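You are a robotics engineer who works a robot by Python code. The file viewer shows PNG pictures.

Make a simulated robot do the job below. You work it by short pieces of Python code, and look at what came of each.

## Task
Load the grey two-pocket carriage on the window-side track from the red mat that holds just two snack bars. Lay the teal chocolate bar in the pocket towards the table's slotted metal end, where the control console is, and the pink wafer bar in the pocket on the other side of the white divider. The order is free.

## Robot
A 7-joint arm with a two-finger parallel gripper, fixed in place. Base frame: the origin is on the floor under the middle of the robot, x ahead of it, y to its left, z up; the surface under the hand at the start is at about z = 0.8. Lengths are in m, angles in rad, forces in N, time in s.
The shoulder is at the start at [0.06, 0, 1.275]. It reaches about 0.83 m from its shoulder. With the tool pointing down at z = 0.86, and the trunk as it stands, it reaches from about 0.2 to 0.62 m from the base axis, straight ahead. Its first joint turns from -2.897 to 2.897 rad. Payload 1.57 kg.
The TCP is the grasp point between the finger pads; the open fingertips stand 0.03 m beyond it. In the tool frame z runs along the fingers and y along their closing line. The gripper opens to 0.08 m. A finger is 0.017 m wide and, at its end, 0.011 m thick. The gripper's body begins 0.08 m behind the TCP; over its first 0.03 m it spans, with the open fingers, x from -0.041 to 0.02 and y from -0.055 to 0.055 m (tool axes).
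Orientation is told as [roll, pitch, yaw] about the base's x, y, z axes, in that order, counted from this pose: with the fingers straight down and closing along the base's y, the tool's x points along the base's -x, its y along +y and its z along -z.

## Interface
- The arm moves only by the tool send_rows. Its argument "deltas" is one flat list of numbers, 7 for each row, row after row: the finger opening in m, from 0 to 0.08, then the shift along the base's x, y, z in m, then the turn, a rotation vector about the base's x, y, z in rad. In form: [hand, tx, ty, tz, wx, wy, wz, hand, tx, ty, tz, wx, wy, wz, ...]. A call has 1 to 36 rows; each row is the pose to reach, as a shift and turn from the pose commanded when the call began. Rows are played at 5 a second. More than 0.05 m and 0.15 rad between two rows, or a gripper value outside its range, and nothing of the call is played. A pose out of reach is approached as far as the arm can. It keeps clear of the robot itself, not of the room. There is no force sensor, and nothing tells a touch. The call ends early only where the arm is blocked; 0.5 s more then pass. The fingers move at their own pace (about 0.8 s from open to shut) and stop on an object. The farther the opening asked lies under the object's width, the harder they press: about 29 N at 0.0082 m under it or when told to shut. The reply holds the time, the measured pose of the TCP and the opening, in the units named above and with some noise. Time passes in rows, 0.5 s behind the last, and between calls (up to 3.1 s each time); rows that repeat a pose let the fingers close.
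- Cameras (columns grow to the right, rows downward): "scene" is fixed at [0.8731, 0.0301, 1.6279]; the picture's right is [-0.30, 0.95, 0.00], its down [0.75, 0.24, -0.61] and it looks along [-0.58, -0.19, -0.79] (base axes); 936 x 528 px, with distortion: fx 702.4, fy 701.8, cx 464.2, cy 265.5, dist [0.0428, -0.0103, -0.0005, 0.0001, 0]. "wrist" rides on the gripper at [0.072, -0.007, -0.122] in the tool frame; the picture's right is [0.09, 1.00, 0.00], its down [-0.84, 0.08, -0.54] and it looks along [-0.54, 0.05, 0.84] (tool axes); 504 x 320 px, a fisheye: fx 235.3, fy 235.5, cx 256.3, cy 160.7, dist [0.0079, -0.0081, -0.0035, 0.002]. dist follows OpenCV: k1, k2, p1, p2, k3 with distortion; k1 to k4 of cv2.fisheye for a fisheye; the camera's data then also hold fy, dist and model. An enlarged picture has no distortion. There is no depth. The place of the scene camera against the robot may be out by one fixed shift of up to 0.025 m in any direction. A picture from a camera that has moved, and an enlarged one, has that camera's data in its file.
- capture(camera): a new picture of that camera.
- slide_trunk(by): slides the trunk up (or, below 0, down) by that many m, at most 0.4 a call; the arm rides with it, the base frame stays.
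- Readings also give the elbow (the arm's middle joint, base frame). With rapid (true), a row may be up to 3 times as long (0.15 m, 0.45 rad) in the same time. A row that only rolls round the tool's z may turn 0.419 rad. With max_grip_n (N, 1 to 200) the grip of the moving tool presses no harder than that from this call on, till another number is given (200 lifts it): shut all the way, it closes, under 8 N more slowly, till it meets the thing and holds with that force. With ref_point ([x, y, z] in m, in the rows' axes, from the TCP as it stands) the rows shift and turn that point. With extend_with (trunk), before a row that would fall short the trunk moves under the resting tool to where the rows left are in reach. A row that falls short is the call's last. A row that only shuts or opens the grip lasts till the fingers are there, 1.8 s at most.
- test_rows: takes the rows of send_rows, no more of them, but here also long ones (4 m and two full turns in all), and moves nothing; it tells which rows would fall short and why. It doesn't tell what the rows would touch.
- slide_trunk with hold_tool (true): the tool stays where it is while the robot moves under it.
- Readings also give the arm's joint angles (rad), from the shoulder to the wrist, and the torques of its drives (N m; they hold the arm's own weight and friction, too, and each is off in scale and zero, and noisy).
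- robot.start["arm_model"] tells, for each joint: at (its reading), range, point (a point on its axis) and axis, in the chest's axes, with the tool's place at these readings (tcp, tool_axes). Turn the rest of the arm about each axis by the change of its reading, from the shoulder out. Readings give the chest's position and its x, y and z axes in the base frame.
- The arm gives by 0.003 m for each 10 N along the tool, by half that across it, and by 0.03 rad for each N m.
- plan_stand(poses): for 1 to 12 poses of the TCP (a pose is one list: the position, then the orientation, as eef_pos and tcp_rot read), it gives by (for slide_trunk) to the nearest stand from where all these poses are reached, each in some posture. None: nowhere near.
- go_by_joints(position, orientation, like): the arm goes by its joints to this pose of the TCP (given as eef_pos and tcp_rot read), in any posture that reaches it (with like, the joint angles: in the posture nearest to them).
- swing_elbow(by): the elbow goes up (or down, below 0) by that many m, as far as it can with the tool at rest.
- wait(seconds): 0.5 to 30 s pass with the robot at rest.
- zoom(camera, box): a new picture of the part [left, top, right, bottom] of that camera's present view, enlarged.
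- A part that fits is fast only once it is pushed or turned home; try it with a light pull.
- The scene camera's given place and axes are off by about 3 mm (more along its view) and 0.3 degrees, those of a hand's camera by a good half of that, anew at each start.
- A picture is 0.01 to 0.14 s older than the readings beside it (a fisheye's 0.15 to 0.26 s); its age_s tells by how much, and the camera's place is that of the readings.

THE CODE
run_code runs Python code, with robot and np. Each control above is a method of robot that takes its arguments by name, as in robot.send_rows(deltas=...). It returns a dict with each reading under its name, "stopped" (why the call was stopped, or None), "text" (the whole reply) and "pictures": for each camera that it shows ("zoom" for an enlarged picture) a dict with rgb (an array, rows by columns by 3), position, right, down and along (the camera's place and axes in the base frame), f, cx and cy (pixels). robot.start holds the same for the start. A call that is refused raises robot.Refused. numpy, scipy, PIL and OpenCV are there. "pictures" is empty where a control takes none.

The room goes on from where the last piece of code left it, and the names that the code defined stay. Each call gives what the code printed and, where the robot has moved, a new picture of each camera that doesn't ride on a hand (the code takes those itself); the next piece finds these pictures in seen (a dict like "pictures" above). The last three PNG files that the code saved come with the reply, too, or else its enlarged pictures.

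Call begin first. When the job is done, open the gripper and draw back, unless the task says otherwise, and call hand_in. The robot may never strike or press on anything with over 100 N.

Request:
begin()

```text
The code runs in /workdir/runs/start0.
time: 0.0
eef_pos: [0.3823, -0.2981, 1.1168]
tcp_rot: [0.0, 0.0, 0.001]
opening: 0.08
joint angles: [-0.012, 1.346, 1.147, 1.686, -1.375, -2.011, -1.583]
joint torques: [0.49, 10.11, -6.08, 0.86, 0.15, -0.15, -0.08]
elbow: [0.358, -0.0256, 1.2218]
trunk travel left (down, up): [-0.65, 0.34]
chest position: [0.0005, -0.0015, 1.275]
chest axes: [[1.0, 0.0, 0.0], [0.0, 1.0, 0.0], [0.0, 0.0, 1.0]]
at 0 s; pictures: scene
```

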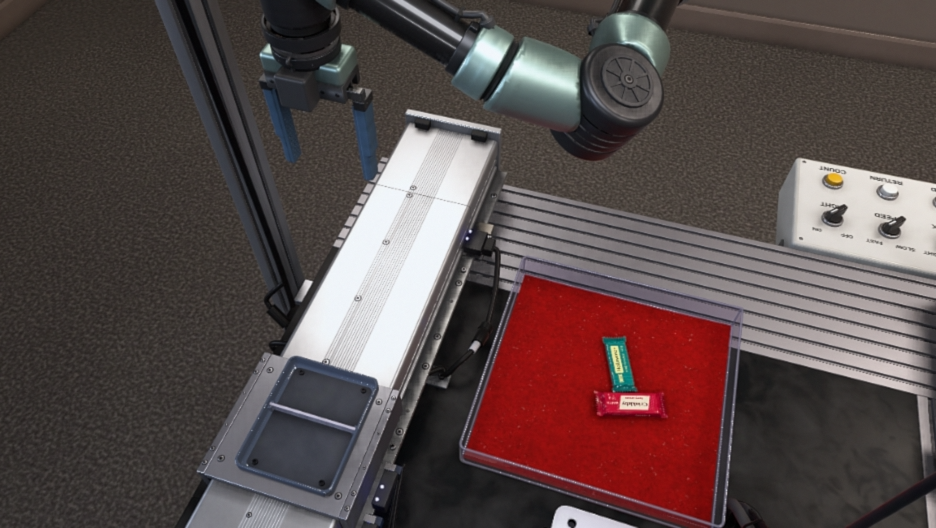

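```python
print(robot.start.keys())
for k,v in robot.start.items():
    if k not in('pictures','text'): print(k,v)
print({k:{a:b for a,b in v.items() if a!='rgb'} for k,v in robot.start['pictures'].items()})
from PIL import Image
z1=robot.zoom(camera='scene',box=[540,310,720,440])
z2=robot.zoom(camera='scene',box=[180,330,440,528])
w=robot.capture(camera='wrist')
Image.fromarray(z1['pictures']['zoom']['rgb']).save('z1.png')
Image.fromarray(z2['pictures']['zoom']['rgb']).save('z2.png')
Image.fromarray(w['pictures']['wrist']['rgb']).save('w.png')
print({a:b for a,b in w['pictures']['wrist'].items() if a!='rgb'})
print({a:b for a,b in z1['pictures']['zoom'].items() if a!='rgb'}, z1['pictures']['zoom']['rgb'].shape)
```

```text
dict_keys(['stopped', 'text', 'time', 'eef_pos', 'tcp_rot', 'opening', 'joint angles', 'joint torques', 'elbow', 'trunk travel left (down, up)', 'chest position', 'chest axes', 'pictures', 'arm_model'])
stopped None
time 0.0
eef_pos [0.3823, -0.2981, 1.1168]
tcp_rot [0.0, 0.0, 0.001]
opening 0.08
joint angles [-0.012, 1.346, 1.147, 1.686, -1.375, -2.011, -1.583]
joint torques [0.49, 10.11, -6.08, 0.86, 0.15, -0.15, -0.08]
elbow [0.358, -0.0256, 1.2218]
trunk travel left (down, up) [-0.65, 0.34]
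chest position [0.0005, -0.0015, 1.275]
chest axes [[1.0, 0.0, 0.0], [0.0, 1.0, 0.0], [0.0, 0.0, 1.0]]
arm_model {'at': [-0.01134, 1.34565, 1.14598, 1.68651, -1.37549, -2.0101, -1.58232], 'range': [[-2.86234, 2.86234], [-1.15192, 2.16421], [-2.56563, 2.56563], [0.03491, 2.56563], [-2.86234, 2.86234], [-2.00713, 2.00713], [-3.00197, 3.00197]], 'point': [[0.06, 0.0, 0.09], [0.06, 0.0, 0.0], [0.1477, 0.001, -0.0201], [0.3555, -0.0242, -0.0548], [0.3841, -0.1139, -0.0193], [0.3819, -0.2986, 0.0674], [0.3819, -0.2985, -0.0026]], 'axis': [[0.0, 0.0, -1.0], [0.0114, -0.9999, 0.0], [0.9747, 0.0111, -0.2232], [-0.1986, -0.4145, -0.8881], [-0.0109, -0.9052, 0.4249], [-0.9999, 0.0118, -0.0003], [0.0003, 0.0004, -1.0]], 'slides': [False, False, False, False, False, False, False], 'tcp': [0.382, -0.2985, -0.1576], 'tool_axes': [[-1.0, 0.0003, -0.0003], [0.0003, 1.0, 0.0004], [0.0003, 0.0004, -1.0]]}
{'scene': {'position': array([0.8731, 0.0301, 1.6279]), 'right': array([-0.3037,  0.9528,  0.    ]), 'down': array([ 0.7549,  0.2406, -0.6101]), 'along': array([-0.5813, -0.1853, -0.7924]), 'f': 702.4, 'cx': 464.2, 'cy': 265.5, 'fy': 701.8, 'dist': array([ 0.0428, -0.0103, -0.0005,  0.0001,  0.    ]), 'model': 'radial', 'age_s': 0.041}, 'wrist': {'position': array([ 0.3099, -0.3052,  1.239 ]), 'right': array([-0.0908,  0.9959,  0.0012]), 'down': array([0.8368, 0.0756, 0.5422]), 'along': array([ 0.5399,  0.0502, -0.8402]), 'f': 235.3, 'cx': 256.3, 'cy': 160.7, 'fy': 235.5, 'dist': array([ 0.0079, -0.0081, -0.0035,  0.002 ]), 'model': 'fisheye', 'age_s': 0.182}}
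{'position': array([ 0.3099, -0.3052,  1.239 ]), 'right': array([-0.0908,  0.9959,  0.0012]), 'down': array([0.8368, 0.0756, 0.5422]), 'along': array([ 0.5399,  0.0502, -0.8402]), 'f': 235.3, 'cx': 256.3, 'cy': 160.7, 'fy': 235.5, 'dist': array([ 0.0079, -0.0081, -0.0035,  0.002 ]), 'model': 'fisheye', 'age_s': 0.182}
{'position': array([0.8731, 0.0301, 1.6279]), 'right': array([-0.3037,  0.9528,  0.    ]), 'down': array([ 0.7549,  0.2406, -0.6101]), 'along': array([-0.5813, -0.1853, -0.7924]), 'f': 2843.5, 'cx': -199.9, 'cy': -179.6, 'age_s': 0.041} (526, 936, 3)
at 0 s; pictures: z1.png, z2.png, w.png
```

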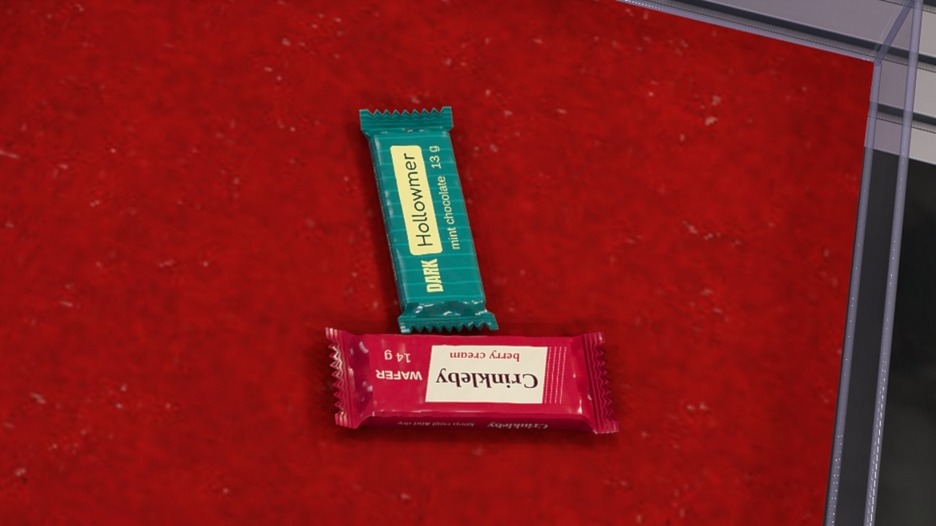

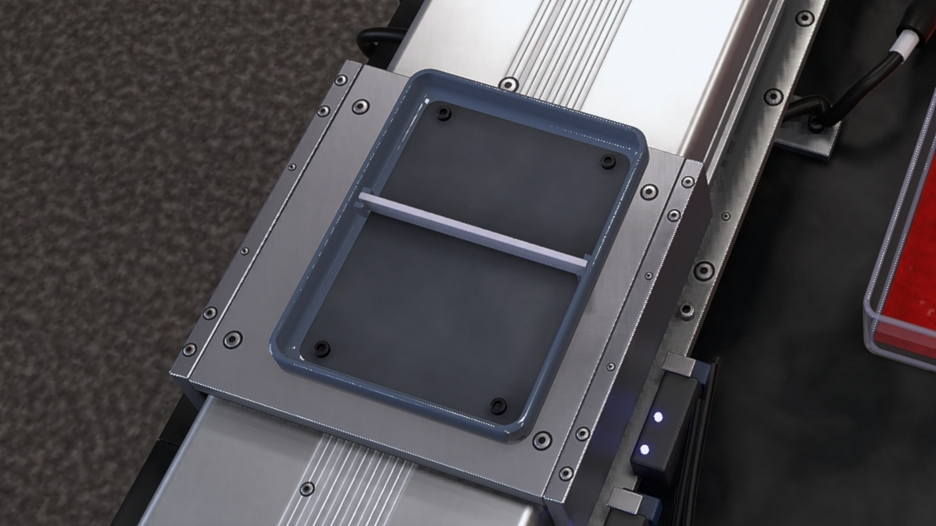

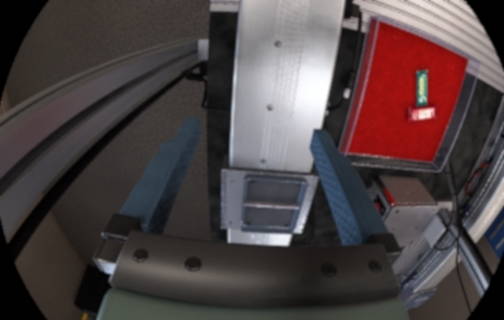

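```python
import cv2
from scipy.spatial.transform import Rotation as Rot
def camR(c): return np.stack([c['right'],c['down'],c['along']],1)
def ray(c,u,v):
    K=np.array([[c['f'],0,c['cx']],[0,c.get('fy',c['f']),c['cy']],[0,0,1.]])
    p=np.array([[[u,v]]],float)
    m=c.get('model')
    if m=='fisheye': n=cv2.fisheye.undistortPoints(p,K,np.array(c['dist'],float))[0,0]
    elif m=='radial': n=cv2.undistortPoints(p,K,np.array(c['dist'],float))[0,0]
    else: n=np.array([(u-c['cx'])/c['f'],(v-c['cy'])/c.get('fy',c['f'])])
    d=camR(c)@np.array([n[0],n[1],1.]); return np.array(c['position']),d/np.linalg.norm(d)
def onz(c,u,v,z):
    o,d=ray(c,u,v); return o+d*(z-o[2])/d[2]
def tri(obs):
    A=np.zeros((3,3));b=np.zeros(3);rs=[]
    for c,u,v in obs:
        o,d=ray(c,u,v);M=np.eye(3)-np.outer(d,d);A+=M;b+=M@o;rs.append((M,o))
    p=np.linalg.solve(A,b); return p,[round(float(np.linalg.norm(M@(p-o))),4) for M,o in rs]
def proj(c,P):
    q=camR(c).T@(np.array(P)-c['position'])
    K=np.array([[c['f'],0,c['cx']],[0,c.get('fy',c['f']),c['cy']],[0,0,1.]])
    m=c.get('model')
    if m=='fisheye': return cv2.fisheye.projectPoints(q.reshape(1,1,3),np.zeros(3),np.zeros(3),K,np.array(c['dist'],float))[0].ravel()
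    if m=='radial': return cv2.projectPoints(q.reshape(1,1,3),np.zeros(3),np.zeros(3),K,np.array(c['dist'],float))[0].ravel()
    return (K@q/q[2])[:2]
def save(c,name,s=1):
    im=Image.fromarray(c['rgb'])
    if s!=1: im=im.resize((int(im.width*s),int(im.height*s)),Image.LANCZOS)
    im.save(name)
def zoom(cam,box,name=None):
    c=robot.zoom(camera=cam,box=box)['pictures']['zoom']
    if name: save(c,name)
    return c
def cap(cam,name=None,s=1):
    c=robot.capture(camera=cam)['pictures'][cam]
    if name: save(c,name,s)
    return c
S0=robot.start['pictures']['scene'];W0=w['pictures']['wrist'];Z1=z1['pictures']['zoom'];Z2=z2['pictures']['zoom']
save(W0,'w.png',2)
Wz1=zoom('wrist',[330,10,490,180],'wz1.png')
Wz2=zoom('wrist',[205,155,335,250],'wz2.png')
print(tri([(S0,630,404),(W0,422,113)]))
print(tri([(S0,618,362),(W0,422,87)]))
print(tri([(S0,313,417),(W0,273,205)]))
```

```text
(array([0.42097004, 0.10375989, 0.79935077]), [0.0066, 0.0066])
(array([0.36153285, 0.07963153, 0.7962138 ]), [0.0053, 0.0053])
(array([ 0.60481242, -0.23803463,  0.91990961]), [0.0094, 0.0094])
at 0 s; pictures: w.png, wz1.png, wz2.png
```

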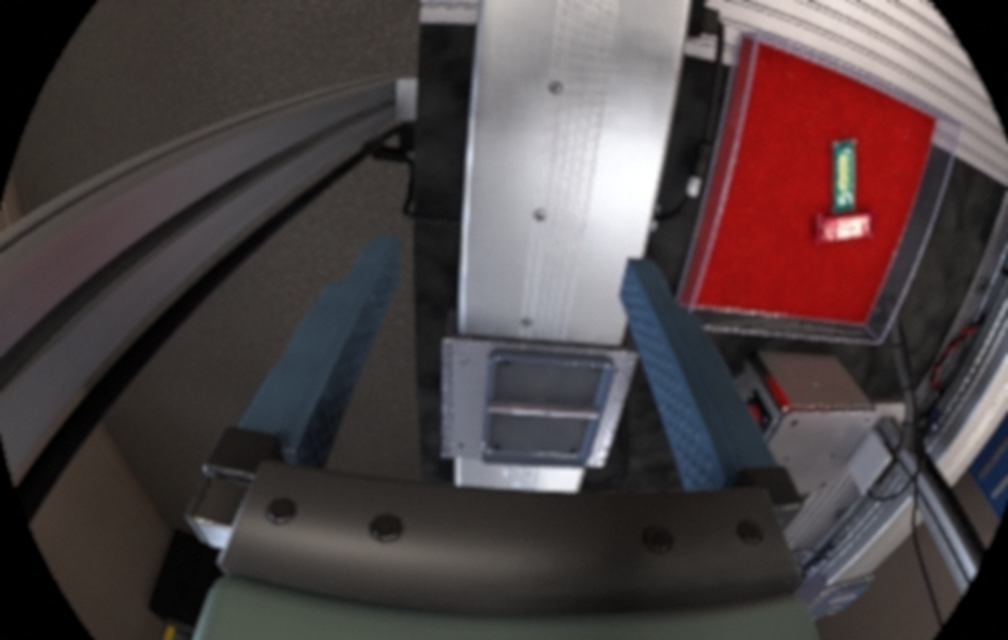

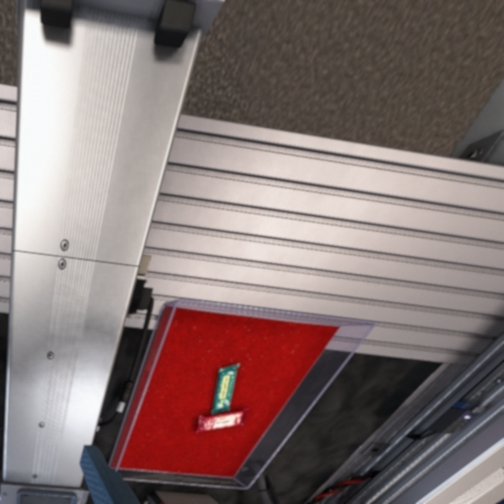

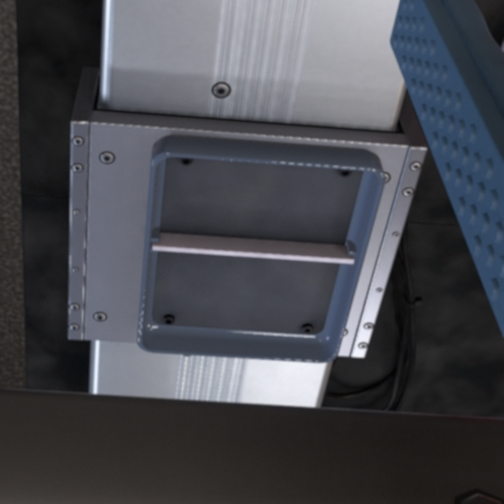

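```python
Wz3=zoom('wrist',[340,120,504,320],'wz3.png')
Z3=zoom('scene',[600,120,936,528],'z3.png')
Z4=zoom('scene',[130,0,560,400],'z4.png')
for a,b in [((444,114),(186,160)),((608,161),(345,171)),((322,349),(169,319)),((498,406),(308,328)),((361,106),(107,158)),((233,339),(100,316)),((509,84),(221,90)),((361,197),(153,248)),((586,264),(354,261))]:
    print(tri([(Z2,*a),(Wz2,*b)]))
```

```text
(array([ 0.55595944, -0.27758913,  0.91344066]), [0.0102, 0.0102])
(array([ 0.55649416, -0.20008245,  0.91318878]), [0.0095, 0.0095])
(array([ 0.666352  , -0.27762535,  0.91422731]), [0.0103, 0.0103])
(array([ 0.66735403, -0.20016092,  0.91438105]), [0.0097, 0.0097])
(array([ 0.56091566, -0.31574073,  0.90977575]), [0.0103, 0.0103])
(array([ 0.67165189, -0.31576293,  0.91011432]), [0.0105, 0.0105])
(array([ 0.52590197, -0.26349276,  0.89556662]), [0.01, 0.01])
(array([ 0.60543029, -0.28979514,  0.92316084]), [0.0105, 0.0105])
(array([ 0.60618979, -0.18762313,  0.92328361]), [0.0094, 0.0094])
at 0 s; pictures: wz3.png, z3.png, z4.png
```

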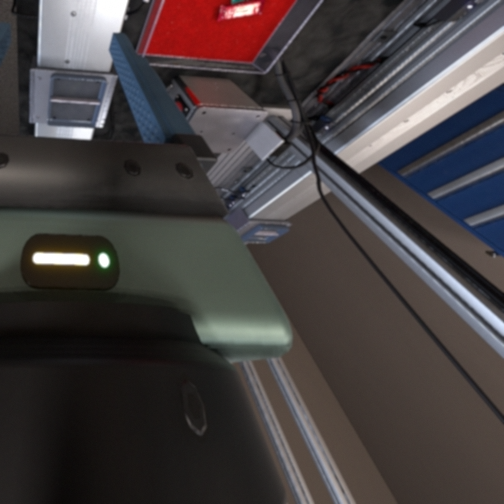

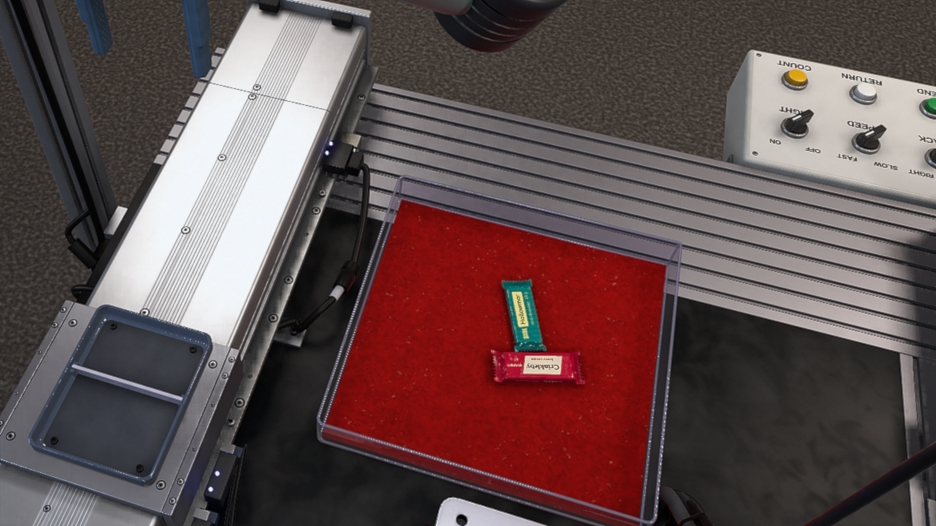

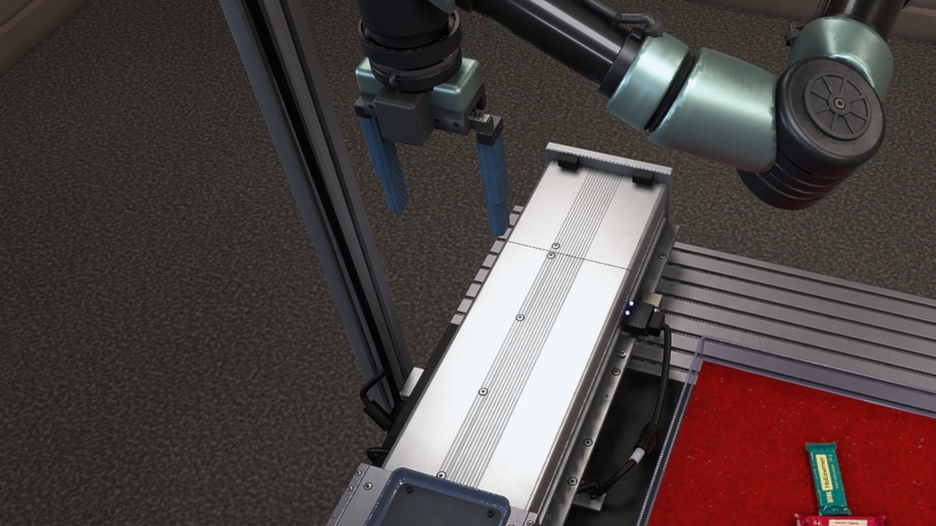

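```python
print('post',onz(S0,290,325,0.79),onz(W0,198,55,0.79))
print('tray corners',[onz(S0,*p,0.79).round(3) for p in [(524,275),(730,325),(468,447),(712,520)]])
for p in [(0.42,0.10,0.81,np.pi/2),(0.42,0.10,0.81,-np.pi/2),(0.36,0.08,0.81,0.4),(0.58,-0.24,0.93,np.pi/2),(0.58,-0.24,0.93,-np.pi/2),(0.65,-0.24,0.93,np.pi/2),(0.65,-0.24,0.93,-np.pi/2)]:
    print(p,robot.plan_stand(poses=[[p[0],p[1],p[2],0,0,p[3]]]))
r=robot.test_rows(deltas=[0.08,0.15,0.06,-0.02,0,0,0])
print(r)
```

```text
post [ 0.43396782 -0.36761252  0.79      ] [ 0.3719098  -0.40959101  0.79      ]
tray corners [array([ 0.248, -0.076,  0.79 ]), array([0.246, 0.222, 0.79 ]), array([ 0.531, -0.074,  0.79 ]), array([0.528, 0.224, 0.79 ])]
(0.42, 0.1, 0.81, 1.5707963267948966) {'stopped': None, 'text': 'by: 0.0', 'by': 0.0, 'pictures': {}}
(0.42, 0.1, 0.81, -1.5707963267948966) {'stopped': None, 'text': 'by: 0.0', 'by': 0.0, 'pictures': {}}
(0.36, 0.08, 0.81, 0.4) {'stopped': None, 'text': 'by: 0.0', 'by': 0.0, 'pictures': {}}
(0.58, -0.24, 0.93, 1.5707963267948966) {'stopped': None, 'text': 'by: None', 'by': None, 'pictures': {}}
(0.58, -0.24, 0.93, -1.5707963267948966) {'stopped': None, 'text': 'by: None', 'by': None, 'pictures': {}}
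(0.65, -0.24, 0.93, 1.5707963267948966) {'stopped': None, 'text': 'by: None', 'by': None, 'pictures': {}}
(0.65, -0.24, 0.93, -1.5707963267948966) {'stopped': None, 'text': 'by: None', 'by': None, 'pictures': {}}
{'stopped': None, 'text': 'every row is in reach', 'every row is in reach': '', 'pictures': {}}
at 0 s; pictures: scene
```

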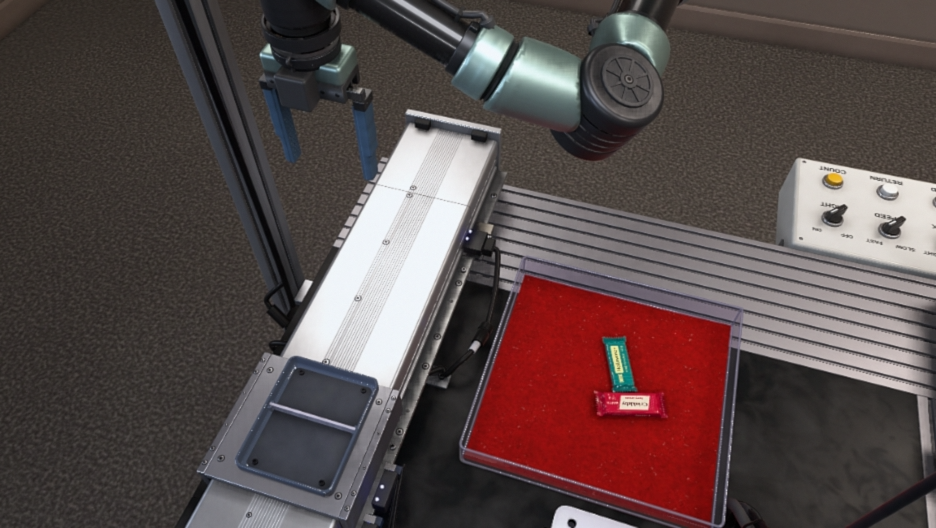

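```python
R0=np.diag([-1.,1,-1])
def RPY(r): return Rot.from_euler('xyz',r)
st={'p':np.array(robot.start['eef_pos']),'R':RPY([0,0,0.0]),'g':0.08,'last':robot.start}
def show(r):
    print({k:r.get(k) for k in ['stopped','time','eef_pos','tcp_rot','opening','joint angles','elbow','chest position']})
def rows_to(p,R,g,step=0.03,astep=0.1,hold=0,ease=True):
    dp=np.array(p)-st['p']; rv=(R*st['R'].inv()).as_rotvec()
    n=max(1,int(np.ceil(max(np.linalg.norm(dp)/step,np.linalg.norm(rv)/astep))))
    rows=[]
    for i in range(1,n+1):
        s=i/n; rows.append([g,*(dp*s),*(rv*s)])
    rows+= [rows[-1]]*hold
    return rows
def move(p=None,R=None,g=None,step=0.03,astep=0.1,hold=0,quiet=False,**kw):
    p=st['p'].copy() if p is None else np.array(p,float)
    R=st['R'] if R is None else (R if isinstance(R,Rot) else RPY(R))
    g=st['g'] if g is None else g
    rows=rows_to(p,R,g,step,astep,hold)
    assert len(rows)<=36,len(rows)
    r=robot.send_rows(deltas=[float(x) for row in rows for x in row],**kw)
    st['last']=r; st['g']=g
    e=np.linalg.norm(np.array(r['eef_pos'])-p); ea=(RPY(r['tcp_rot'])*R.inv()).magnitude()
    if r['stopped'] or e>0.006 or ea>0.04:
        print('!!! off',e,ea,r['text']); st['p']=np.array(r['eef_pos']); st['R']=RPY(r['tcp_rot'])
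    else:
        st['p']=p; st['R']=R
    if not quiet: show(r)
    return r
def test(p,R):
    R=R if isinstance(R,Rot) else RPY(R)
    dp=np.array(p)-st['p']; rv=(R*st['R'].inv()).as_rotvec()
    return robot.test_rows(deltas=[st['g'],*map(float,dp),*map(float,rv)])['text']
r=move([0.50,-0.24,1.08],[0,0,0])
print(r['text'])
robot.wait(seconds=0.5)
W1=cap('wrist','w1.png',2)
C=[0.61,-0.24,0.92]
def zoomat(P,half,name,cam='wrist'):
    c=cap(cam); u,v=proj(c,P)
    H,Wd=c['rgb'].shape[:2]
    return zoom(cam,[int(max(0,u-half)),int(max(0,v-half)),int(min(Wd,u+half)),int(min(H,v+half))],name)
A1=zoomat(C,65,'a1.png')
```

```text
{'stopped': None, 'time': 1.6, 'eef_pos': [0.4995, -0.2414, 1.0803], 'tcp_rot': [0.0, 0.0, 0.001], 'opening': 0.08, 'joint angles': [-0.173, 1.496, 1.395, 1.37, -1.463, -1.728, -1.183], 'elbow': [0.3596, 0.0209, 1.2619], 'chest position': [0.0011, -0.0001, 1.2787]}
time: 1.6
eef_pos: [0.4995, -0.2414, 1.0803]
tcp_rot: [0.0, 0.0, 0.001]
opening: 0.08
joint angles: [-0.173, 1.496, 1.395, 1.37, -1.463, -1.728, -1.183]
joint torques: [0.17, 11.8, -6.63, 0.56, 0.18, -0.22, -0.1]
elbow: [0.3596, 0.0209, 1.2619]
joints allow a turn about the tool's z of: [4.189, -1.92]
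trunk travel left (down, up): [-0.65, 0.34]
chest position: [0.0011, -0.0001, 1.2787]
chest axes: [[1.0, 0.0, 0.0], [0.0, 1.0, 0.0001], [0.0, -0.0001, 1.0]]
at 2 s; pictures: scene, w1.png, a1.png
```

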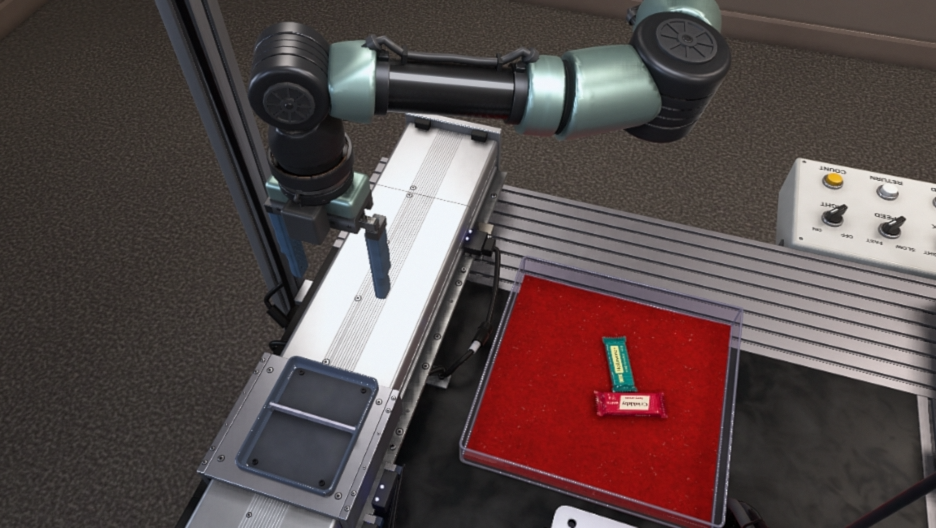

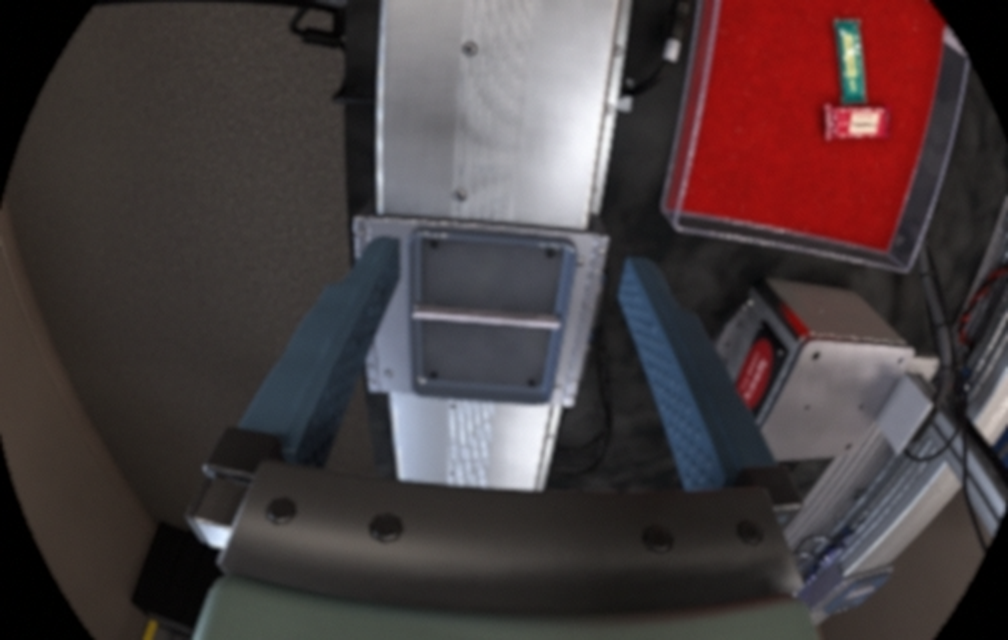

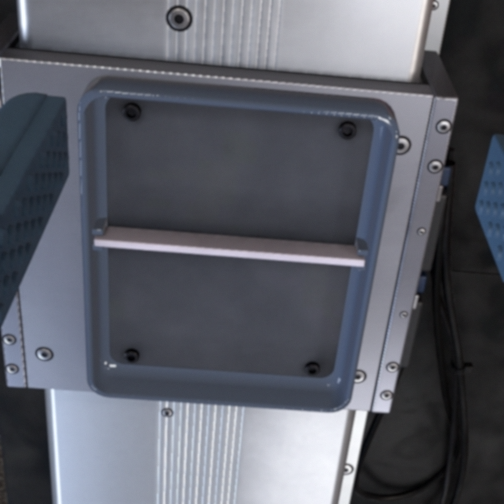

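```python
r=move([0.50,-0.12,1.08],[0,0,0]); robot.wait(seconds=0.5)
W2=cap('wrist','w2.png',2)
A2=zoomat(C,65,'a2.png')
B2=zoomat([0.39,0.09,0.8],45,'b2.png')
```

```text
{'stopped': None, 'time': 3.4, 'eef_pos': [0.4993, -0.1193, 1.081], 'tcp_rot': [-0.002, -0.002, -0.001], 'opening': 0.08, 'joint angles': [-0.532, 1.443, 1.375, 1.634, -1.452, -1.77, -1.075], 'elbow': [0.3309, 0.1249, 1.2496], 'chest position': [0.0005, 0.0006, 1.2826]}
at 4 s; pictures: scene, w2.png, a2.png, b2.png
```

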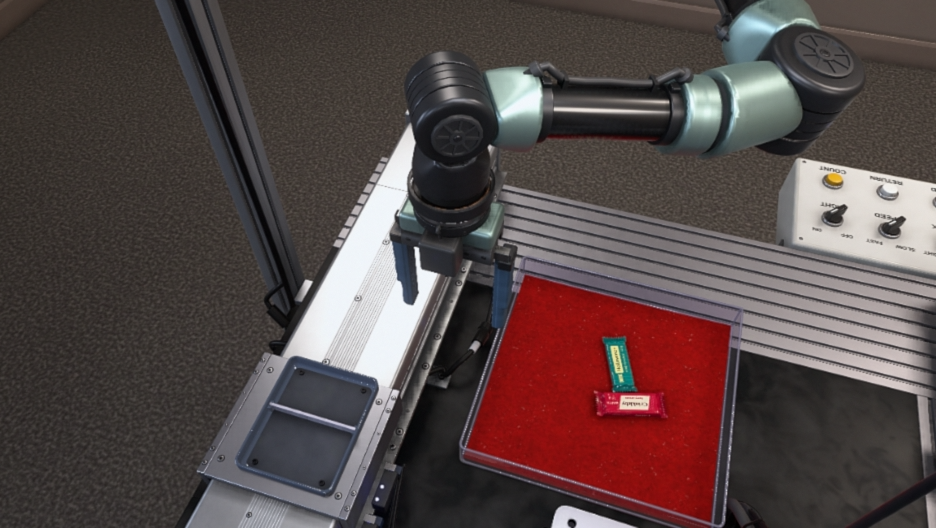

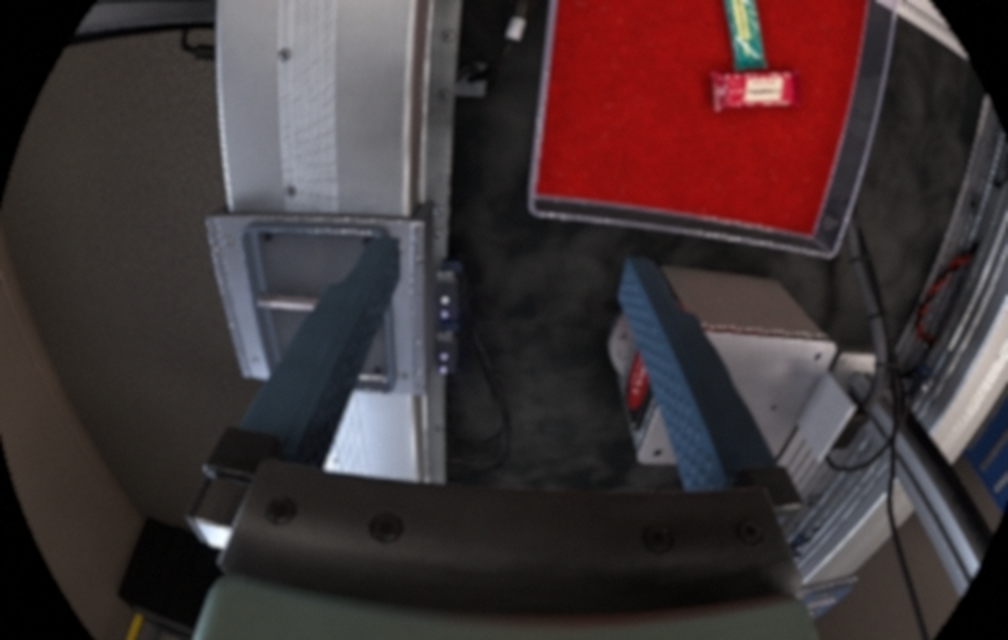

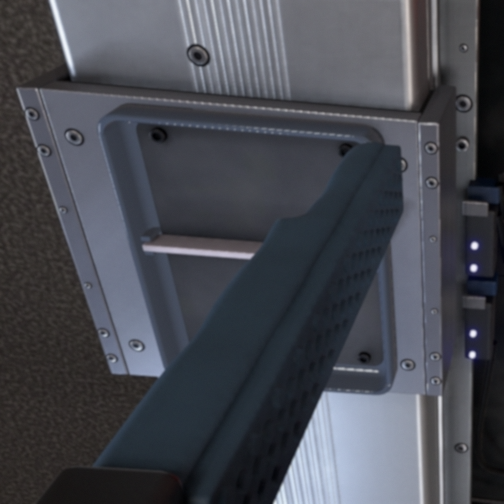

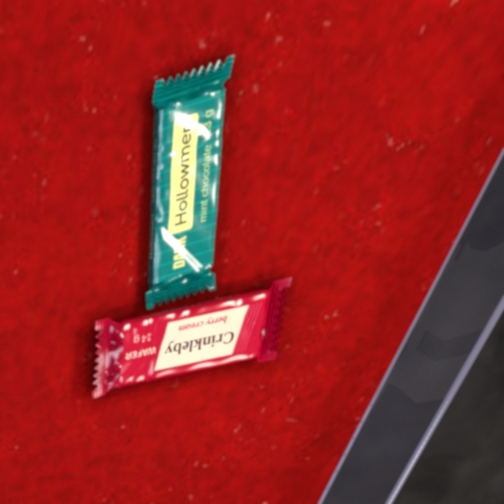

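```python
pts={'s1':[(Wz2,186,160),(A1,133,111),(A2,159,134)],
's2':[(Wz2,345,171),(A1,347,129),(A2,346,150)],
's3':[(Wz2,169,319),(A1,132,355)],
's4':[(Wz2,308,328),(A1,313,368),(A2,364,357)],
'p1':[(Wz2,107,158),(A2,74,136)],
'p3':[(Wz2,100,316),(A1,44,354),(A2,137,345)],
't':[(Wz2,221,90),(A1,179,18),(A2,198,55)],
'dl':[(Wz2,153,248),(A1,95,243),(A2,143,247)],
'dr':[(Wz2,354,261),(A1,364,262)]}
sc={'s1':(444,114),'s2':(608,161),'s3':(322,349),'s4':(498,406),'p1':(361,106),'p3':(233,339),'t':(509,84),'dl':(361,197),'dr':(586,264)}
P={}
for k,o in pts.items():
    p,res=tri(o);P[k]=p
    o_,d=ray(Z2,*sc[k]); off=(p-o_)-d*((p-o_)@d)
    print(k,p.round(4),res,off.round(4))
r=move([0.36,0.03,1.00],[0,0,0]); robot.wait(seconds=0.5)
W3=cap('wrist','w3.png',2)
B3=zoomat([0.39,0.09,0.8],60,'b3.png')
```

```text
s1 [ 0.5548 -0.2872  0.9206] [0.0007, 0.0008, 0.0005] [ 0.0016 -0.0197  0.0075]
s2 [ 0.5544 -0.2111  0.921 ] [0.0007, 0.001, 0.0005] [ 0.0009 -0.0203  0.0059]
s3 [ 0.6623 -0.2874  0.9237] [0.0002, 0.0002] [-0.0019 -0.0206  0.0091]
s4 [ 0.6652 -0.2107  0.9209] [0.0004, 0.0005, 0.0003] [ 0.001  -0.02    0.0059]
p1 [ 0.5611 -0.3248  0.9162] [0.0002, 0.0002] [ 0.0026 -0.0192  0.0078]
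p3 [ 0.6728 -0.3256  0.915 ] [0.0005, 0.0008, 0.0004] [ 0.0038 -0.0195  0.008 ]
t [ 0.5257 -0.2735  0.9032] [0.0004, 0.0009, 0.0005] [ 0.0024 -0.0201  0.0066]
dl [ 0.6043 -0.2998  0.9303] [0.0004, 0.0007, 0.0004] [ 0.0015 -0.0203  0.0083]
dr [ 0.6005 -0.1998  0.9346] [0.0002, 0.0002] [-0.0033 -0.0219  0.0078]
{'stopped': None, 'time': 5.9, 'eef_pos': [0.3568, 0.0318, 1.0011], 'tcp_rot': [-0.002, -0.002, 0.001], 'opening': 0.08, 'joint angles': [-1.274, 1.342, 1.676, 2.285, -1.328, -1.641, -1.012], 'elbow': [0.175, 0.2711, 1.2115], 'chest position': [0.0006, 0.0007, 1.283]}
at 6 s; pictures: scene, w3.png, b3.png
```

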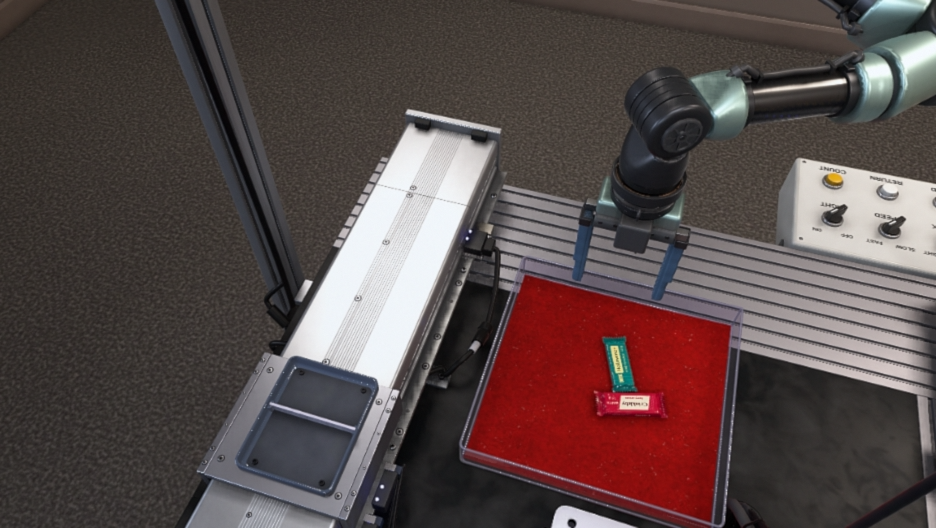

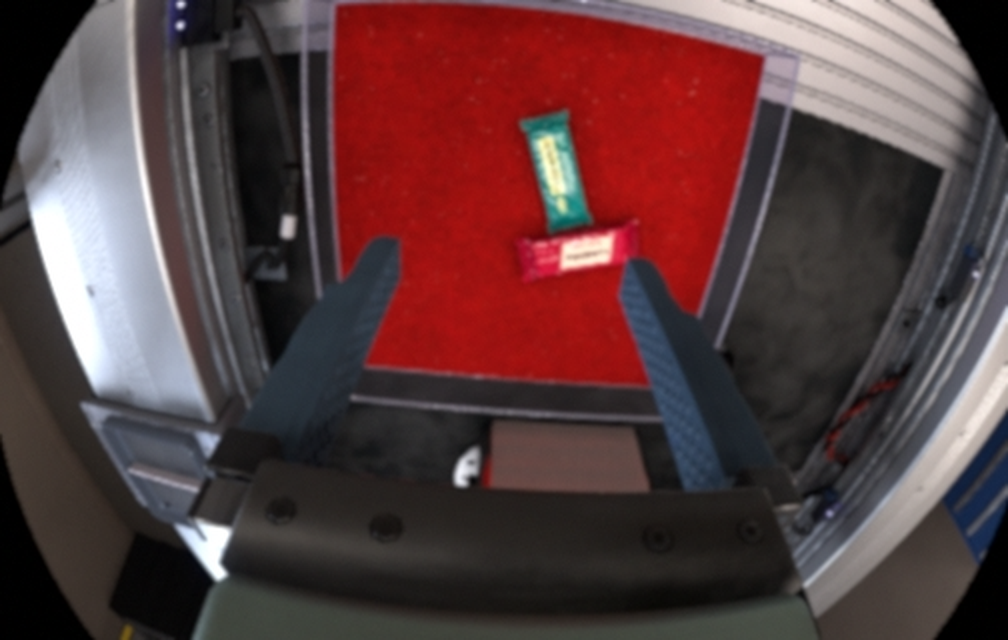

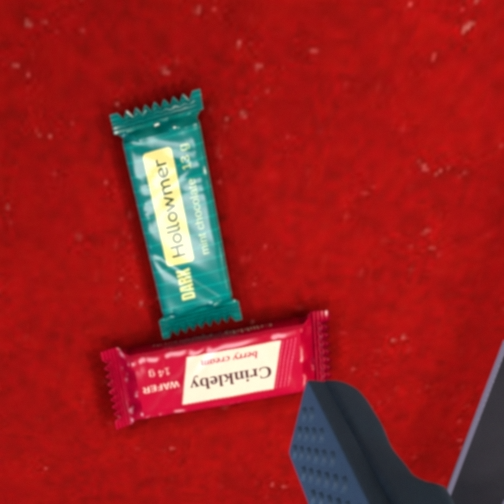

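```python
show(robot.wait(seconds=0.5))
B3b=zoomat([0.39,0.09,0.8],60,None)
print(B3['position'],B3b['position'])
bp={'t_a':[(B2,155,80),(B3,110,114),(Z1,360,109)],
't_b':[(B2,235,55),(B3,201,90),(Z1,451,106)],
't_c':[(B2,146,309),(B3,163,338),(Z1,401,333)],
't_d':[(B2,216,290),(B3,242,319),(Z1,498,329)],
'p_a':[(B2,95,321),(B3,101,352),(Z1,325,328)],
'p_b':[(B2,292,277),(B3,329,310),(Z1,604,332)],
'p_c':[(B2,93,398),(B3,117,428),(Z1,335,425)],
'p_d':[(B2,276,359),(B3,329,386),(Z1,619,432)],
'lab_a':[(B2,164,314),(B3,186,350),(Z1,432,346)],
'lab_b':[(B2,248,303),(B3,277,337),(Z1,548,347)],
'lab_c':[(B2,154,372),(B3,183,405),(Z1,425,401)],
'lab_d':[(B2,234,355),(B3,276,390),(Z1,542,403)],
'speck':[(B2,327,23),(B3,313,50),(Z1,542,48)],
'speck2':[(B2,271,19),(B3,244,73),(Z1,498,51)]}
for k,o in bp.items():
    p,res=tri(o[:2]);o_,d=ray(*o[2]); off=(p-o_)-d*((p-o_)@d)
    print(k,p.round(4),res,off.round(4))
def ortho(c,x0,x1,y0,y1,z,res=0.00025):
    xs=np.arange(x0,x1,res);ys=np.arange(y0,y1,res)
    X,Y=np.meshgrid(xs,ys,indexing='ij')
    Q=(np.stack([X,Y,np.full_like(X,z)],-1)-c['position'])@camR(c)
    u=Q[...,0]/Q[...,2]*c['f']+c['cx'];v=Q[...,1]/Q[...,2]*c.get('fy',c['f'])+c['cy']
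    return cv2.remap(c['rgb'],u.astype(np.float32),v.astype(np.float32),cv2.INTER_LINEAR)
Image.fromarray(np.hstack([ortho(c,0.30,0.46,0.01,0.16,0.81) for c in (B2,B3)])).save('o.png')
```

```text
{'stopped': None, 'time': 6.9, 'eef_pos': [0.3571, 0.0318, 1.0011], 'tcp_rot': [0.0, 0.0, 0.001], 'opening': 0.08, 'joint angles': [-1.271, 1.342, 1.674, 2.281, -1.33, -1.642, -1.014], 'elbow': [0.1733, 0.2693, 1.2123], 'chest position': [0.0006, 0.0007, 1.283]}
[0.2872 0.0252 1.1238] [0.2873 0.0252 1.1238]
t_a [0.3323 0.0348 0.8122] [0.0008, 0.0008] [-0.0016 -0.0209  0.0004]
t_b [0.3221 0.0642 0.8128] [0.0007, 0.0007] [-0.002  -0.0203 -0.    ]
t_c [0.4103 0.0635 0.8122] [0.0008, 0.0008] [-0.0023 -0.0203 -0.    ]
t_d [0.3997 0.0928 0.8131] [0.0005, 0.0005] [-0.0029 -0.0201 -0.0004]
p_a [0.4174 0.0399 0.8143] [0.0008, 0.0008] [-0.0018 -0.0204  0.0003]
p_b [0.3919 0.1239 0.8166] [0.0006, 0.0006] [-0.0038 -0.0206 -0.0007]
p_c [0.4494 0.0498 0.8162] [0.0005, 0.0005] [-0.0028 -0.02    0.0005]
p_d [0.4238 0.1327 0.8158] [0.0004, 0.0004] [-0.0045 -0.0211 -0.0008]
lab_a [0.4121 0.0718 0.8162] [0.0018, 0.0018] [-0.004  -0.0219  0.0005]
lab_b [0.4035 0.1062 0.8195] [0.0002, 0.0002] [-0.0042 -0.0219 -0.0002]
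lab_c [0.4354 0.0747 0.8186] [0.0006, 0.0006] [-0.0021 -0.02   -0.0005]
lab_d [0.4247 0.1099 0.82  ] [0.0007, 0.0007] [-0.0032 -0.0193 -0.0006]
speck [0.3076 0.1002 0.8064] [0.0005, 0.0005] [ 0.0132 -0.0095 -0.0103]
speck2 [0.3135 0.0745 0.8162] [0.0038, 0.0038] [ 0.0084 -0.0206 -0.0076]
at 7 s; pictures: scene, o.png
```

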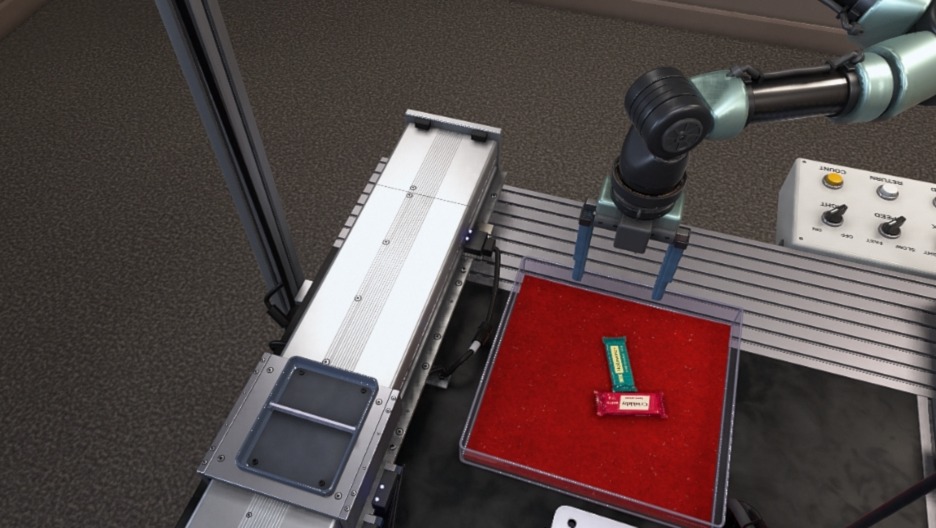

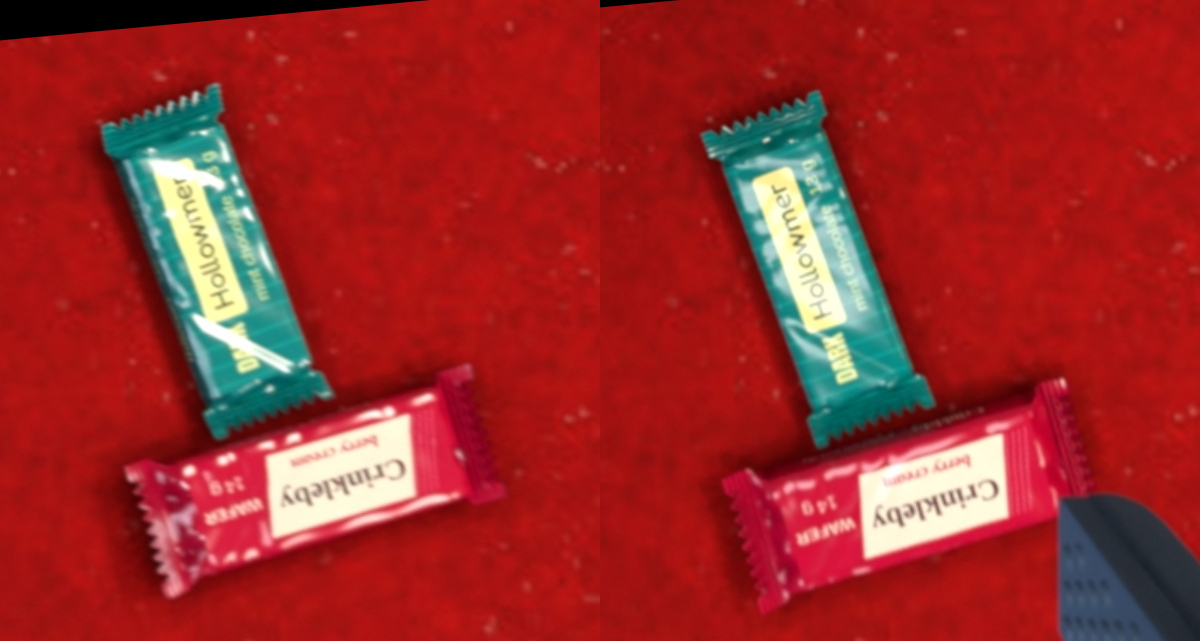

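```python
def sweep(c1,c2,box,zs,ch=1,res=0.0003):
    out=[]
    for z in zs:
        a=ortho(c1,*box,z,res)[...,ch].astype(np.float32);b=ortho(c2,*box,z,res)[...,ch].astype(np.float32)
        a=cv2.GaussianBlur(a,(0,0),1)-cv2.GaussianBlur(a,(0,0),8);b=cv2.GaussianBlur(b,(0,0),1)-cv2.GaussianBlur(b,(0,0),8)
        m=12
        R_=cv2.matchTemplate(a,b[m:-m,m:-m],cv2.TM_CCOEFF_NORMED)
        _,mx,_,loc=cv2.minMaxLoc(R_)
        out.append((round(z,4),round(mx,2),(loc[1]-m)*res*1000,(loc[0]-m)*res*1000))
    return out
for box in [(0.31,0.38,0.10,0.15),(0.35,0.41,0.0,0.035)]:
    print(sweep(B2,B3,box,np.arange(0.802,0.814,0.002)))
print('teal',sweep(B2,B3,(0.345,0.39,0.052,0.078),np.arange(0.810,0.822,0.002),0))
print('pink',sweep(B2,B3,(0.408,0.435,0.06,0.11),np.arange(0.814,0.826,0.002)))
sh=np.array([0.0,-0.0205,0.003])
def shifted(c,sh): d=dict(c); d['position']=np.array(c['position'])+sh; return d
# least squares for scene shift
A=np.zeros((3,3));b=np.zeros(3)
ob=[(P[k],(Z2,*sc[k])) for k in ['s1','s2','s4','p1','p3','t','dl']]+[(tri(bp[k][:2])[0],bp[k][2]) for k in ['t_a','t_b','t_c','t_d','p_a','p_b','p_c','p_d']]
for p,o in ob:
    o_,d=ray(*o);M=np.eye(3)-np.outer(d,d);A+=M;b+=M@(p-o_)
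SH=np.linalg.solve(A,b);print('shift',SH)
def grid(im,x0,y0,res=0.00025,step=0.01):
    im=im.copy()
    for i in np.arange(0,im.shape[0],step/res): cv2.line(im,(0,int(i)),(8,int(i)),(255,255,0),1); cv2.putText(im,'%.2f'%(x0+i*res),(10,int(i)+4),0,0.35,(255,255,0))
    for j in np.arange(0,im.shape[1],step/res): cv2.line(im,(int(j),0),(int(j),8),(255,255,0),1); cv2.putText(im,'%.2f'%(y0+j*res),(int(j)-15,20),0,0.33,(255,255,0))
    return im
for nm,z in (('o1.png',0.918),('o2.png',0.934)):
    Image.fromarray(np.hstack([grid(ortho(c,0.53,0.69,-0.32,-0.18,z),0.53,-0.32) for c in (A1,shifted(Z2,SH))])).save(nm)
```

```text
[(np.float64(0.802), 0.9, -2.6999999999999997, 0.0), (np.float64(0.804), 0.92, -1.8, -0.6), (np.float64(0.806), 0.92, -0.9, -1.2), (np.float64(0.808), 0.93, -0.3, -1.8), (np.float64(0.81), 0.94, 0.6, -2.4), (np.float64(0.812), 0.94, 1.2, -2.9999999999999996)]
[(np.float64(0.802), 0.92, -2.4, 0.6), (np.float64(0.804), 0.91, -1.8, -0.3), (np.float64(0.806), 0.92, -0.9, -0.9), (np.float64(0.808), 0.92, 0.0, -1.8), (np.float64(0.81), 0.91, 0.9, -2.4), (np.float64(0.812), 0.9, 1.4999999999999998, -3.2999999999999994)]
teal [(np.float64(0.81), 0.58, -2.4, 0.3), (np.float64(0.812), 0.59, -1.8, -0.3), (np.float64(0.814), 0.59, -0.9, -0.9), (np.float64(0.816), 0.58, 0.0, -1.8), (np.float64(0.818), 0.57, 0.6, -2.4), (np.float64(0.82), 0.56, 1.4999999999999998, -2.9999999999999996)]
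pink [(np.float64(0.814), 0.77, -3.2999999999999994, 0.6), (np.float64(0.816), 0.78, -2.4, -0.3), (np.float64(0.818), 0.78, -1.4999999999999998, -0.9), (np.float64(0.82), 0.78, -0.6, -1.8), (np.float64(0.822), 0.79, 0.3, -2.4), (np.float64(0.824), 0.81, 1.2, -2.9999999999999996), (np.float64(0.826), 0.82, 2.1, -3.6)]
shift [ 0.00082544 -0.02084473  0.00530093]
at 7 s; pictures: o1.png, o2.png
```

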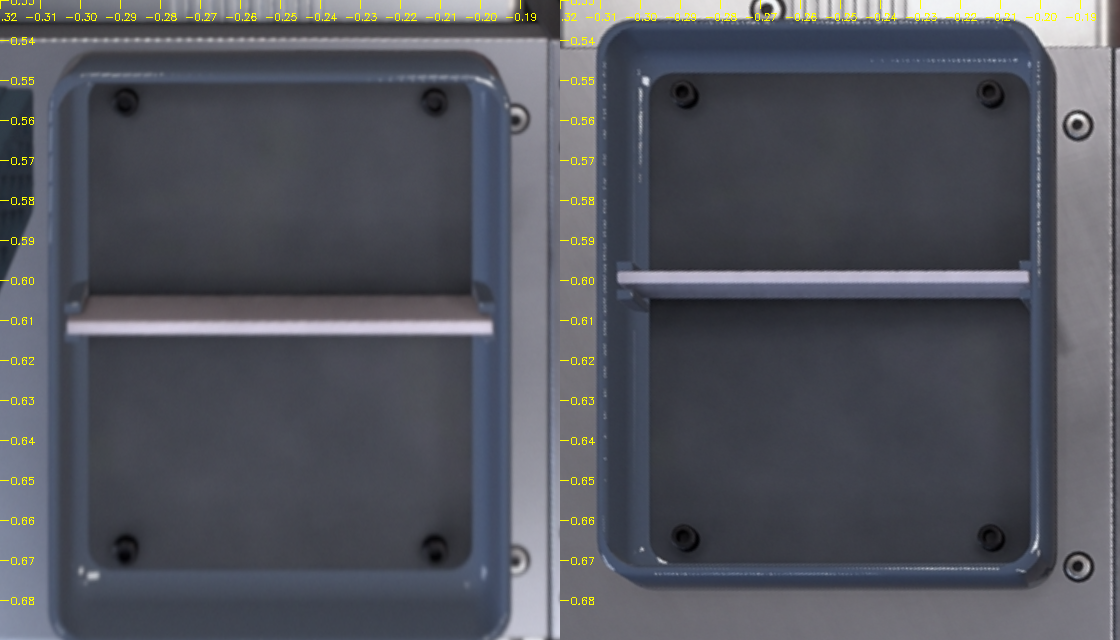

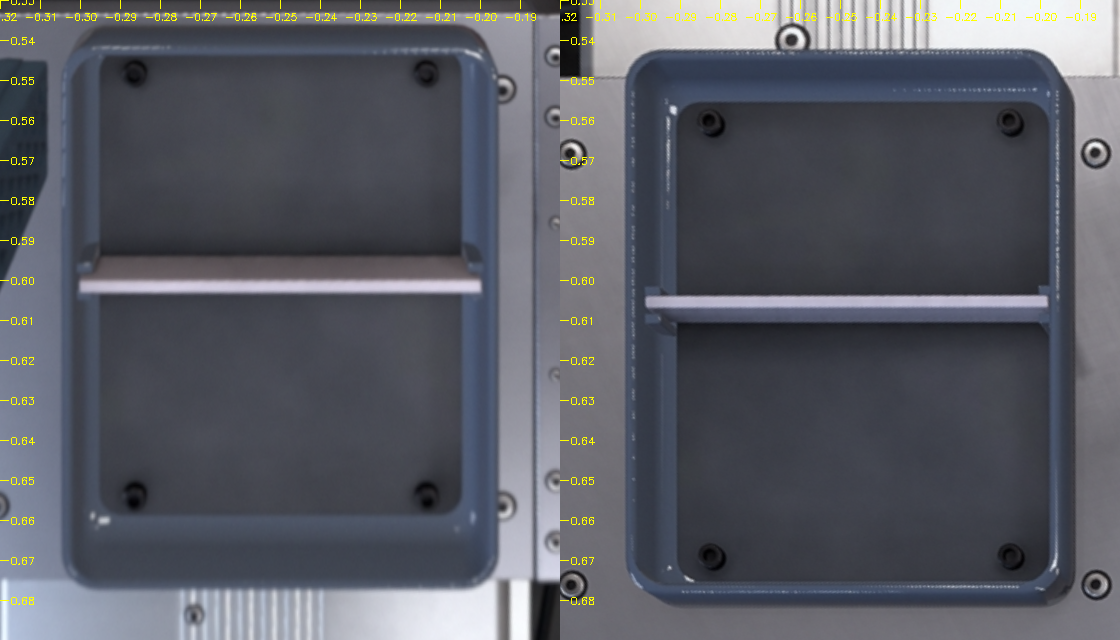

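```python
am=robot.start['arm_model']
AT=np.array(am['at']);PT=np.array(am['point']);AX=np.array(am['axis']);AX/=np.linalg.norm(AX,axis=1)[:,None];RG=np.array(am['range'])
def fk(q,chest=(0,0,1.28),allpts=False):
    Rm=np.eye(3);t=np.zeros(3);ps=[]
    for i in range(7):
        ps.append(Rm@PT[i]+t+chest)
        Ri=Rot.from_rotvec(AX[i]*(q[i]-AT[i])).as_matrix()
        t=t+Rm@(PT[i]-Ri@PT[i]);Rm=Rm@Ri
    p=Rm@np.array(am['tcp'])+t+chest;Rt=Rm@np.array(am['tool_axes']).T
    return (p,Rt,ps) if allpts else (p,Rt)
L=st['last'];print(fk(L['joint angles'],np.array(L['chest position']))[0],L['eef_pos'])
for q4 in [0.035,0.2,0.3,0.4,0.5,0.6,0.8,1.0]:
    q=AT.copy();q[3]=q4;ps=fk(q,allpts=True)[2];print(q4,np.linalg.norm(ps[5]-ps[1]))
def tool(yaw,tx=0,ty=0):
    # upright yaw, then lean: tx about base x, ty about base y
    return Rot.from_rotvec([0,ty,0])*Rot.from_rotvec([tx,0,0])*Rot.from_rotvec([0,0,yaw])
def zaxis(R): return R.as_matrix()@R0[:,2]
for name,tip in (('near',[0.575,-0.2495,0.92]),('far',[0.639,-0.2495,0.92])):
  for yaw in (np.pi/2,-np.pi/2):
    s=''
    for tx,ty in [(0,0),(10,0),(15,0),(20,0),(30,0),(40,0),(20,5),(20,10),(30,5),(30,10),(0,15),(0,20)]:
        R=tool(yaw,-np.radians(tx),-np.radians(ty));p=np.array(tip)-0.03*zaxis(R)
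        s+=' (%d,%d):%s'%(tx,ty,robot.plan_stand(poses=[[*map(float,p),*map(float,R.as_euler('xyz'))]])['by'])
    print(name,round(yaw,2),s)
print(zaxis(tool(np.pi/2,-0.3,-0.1)))
```

```text
[0.35829506 0.03152155 1.00108706] [0.3568, 0.0318, 1.0011]
0.035 0.6009729089178499
0.2 0.6030489909362864
0.3 0.6023104958973513
0.4 0.6000665383002168
0.5 0.5963227268702935
0.6 0.5910884191864993
0.8 0.5762043399943592
1.0 0.5555630175245212
near 1.57  (0,0):-0.1 (10,0):-0.1 (15,0):-0.1 (20,0):-0.1 (30,0):-0.1 (40,0):-0.1 (20,5):-0.1 (20,10):-0.1 (30,5):-0.1 (30,10):-0.1 (0,15):-0.1 (0,20):-0.1
near -1.57  (0,0):-0.1 (10,0):-0.1 (15,0):-0.1 (20,0):-0.1 (30,0):-0.1 (40,0):-0.1 (20,5):-0.1 (20,10):-0.1 (30,5):-0.1 (30,10):-0.1 (0,15):-0.1 (0,20):-0.1
far 1.57  (0,0):None (10,0):None (15,0):None (20,0):None (30,0):None (40,0):None (20,5):None (20,10):-0.1 (30,5):None (30,10):-0.1 (0,15):-0.1 (0,20):-0.1
far -1.57  (0,0):None (10,0):None (15,0):None (20,0):None (30,0):None (40,0):None (20,5):None (20,10):-0.1 (30,5):None (30,10):-0.1 (0,15):-0.1 (0,20):-0.1
[ 0.09537451 -0.29552021 -0.95056379]
at 7 s; pictures: scene
```

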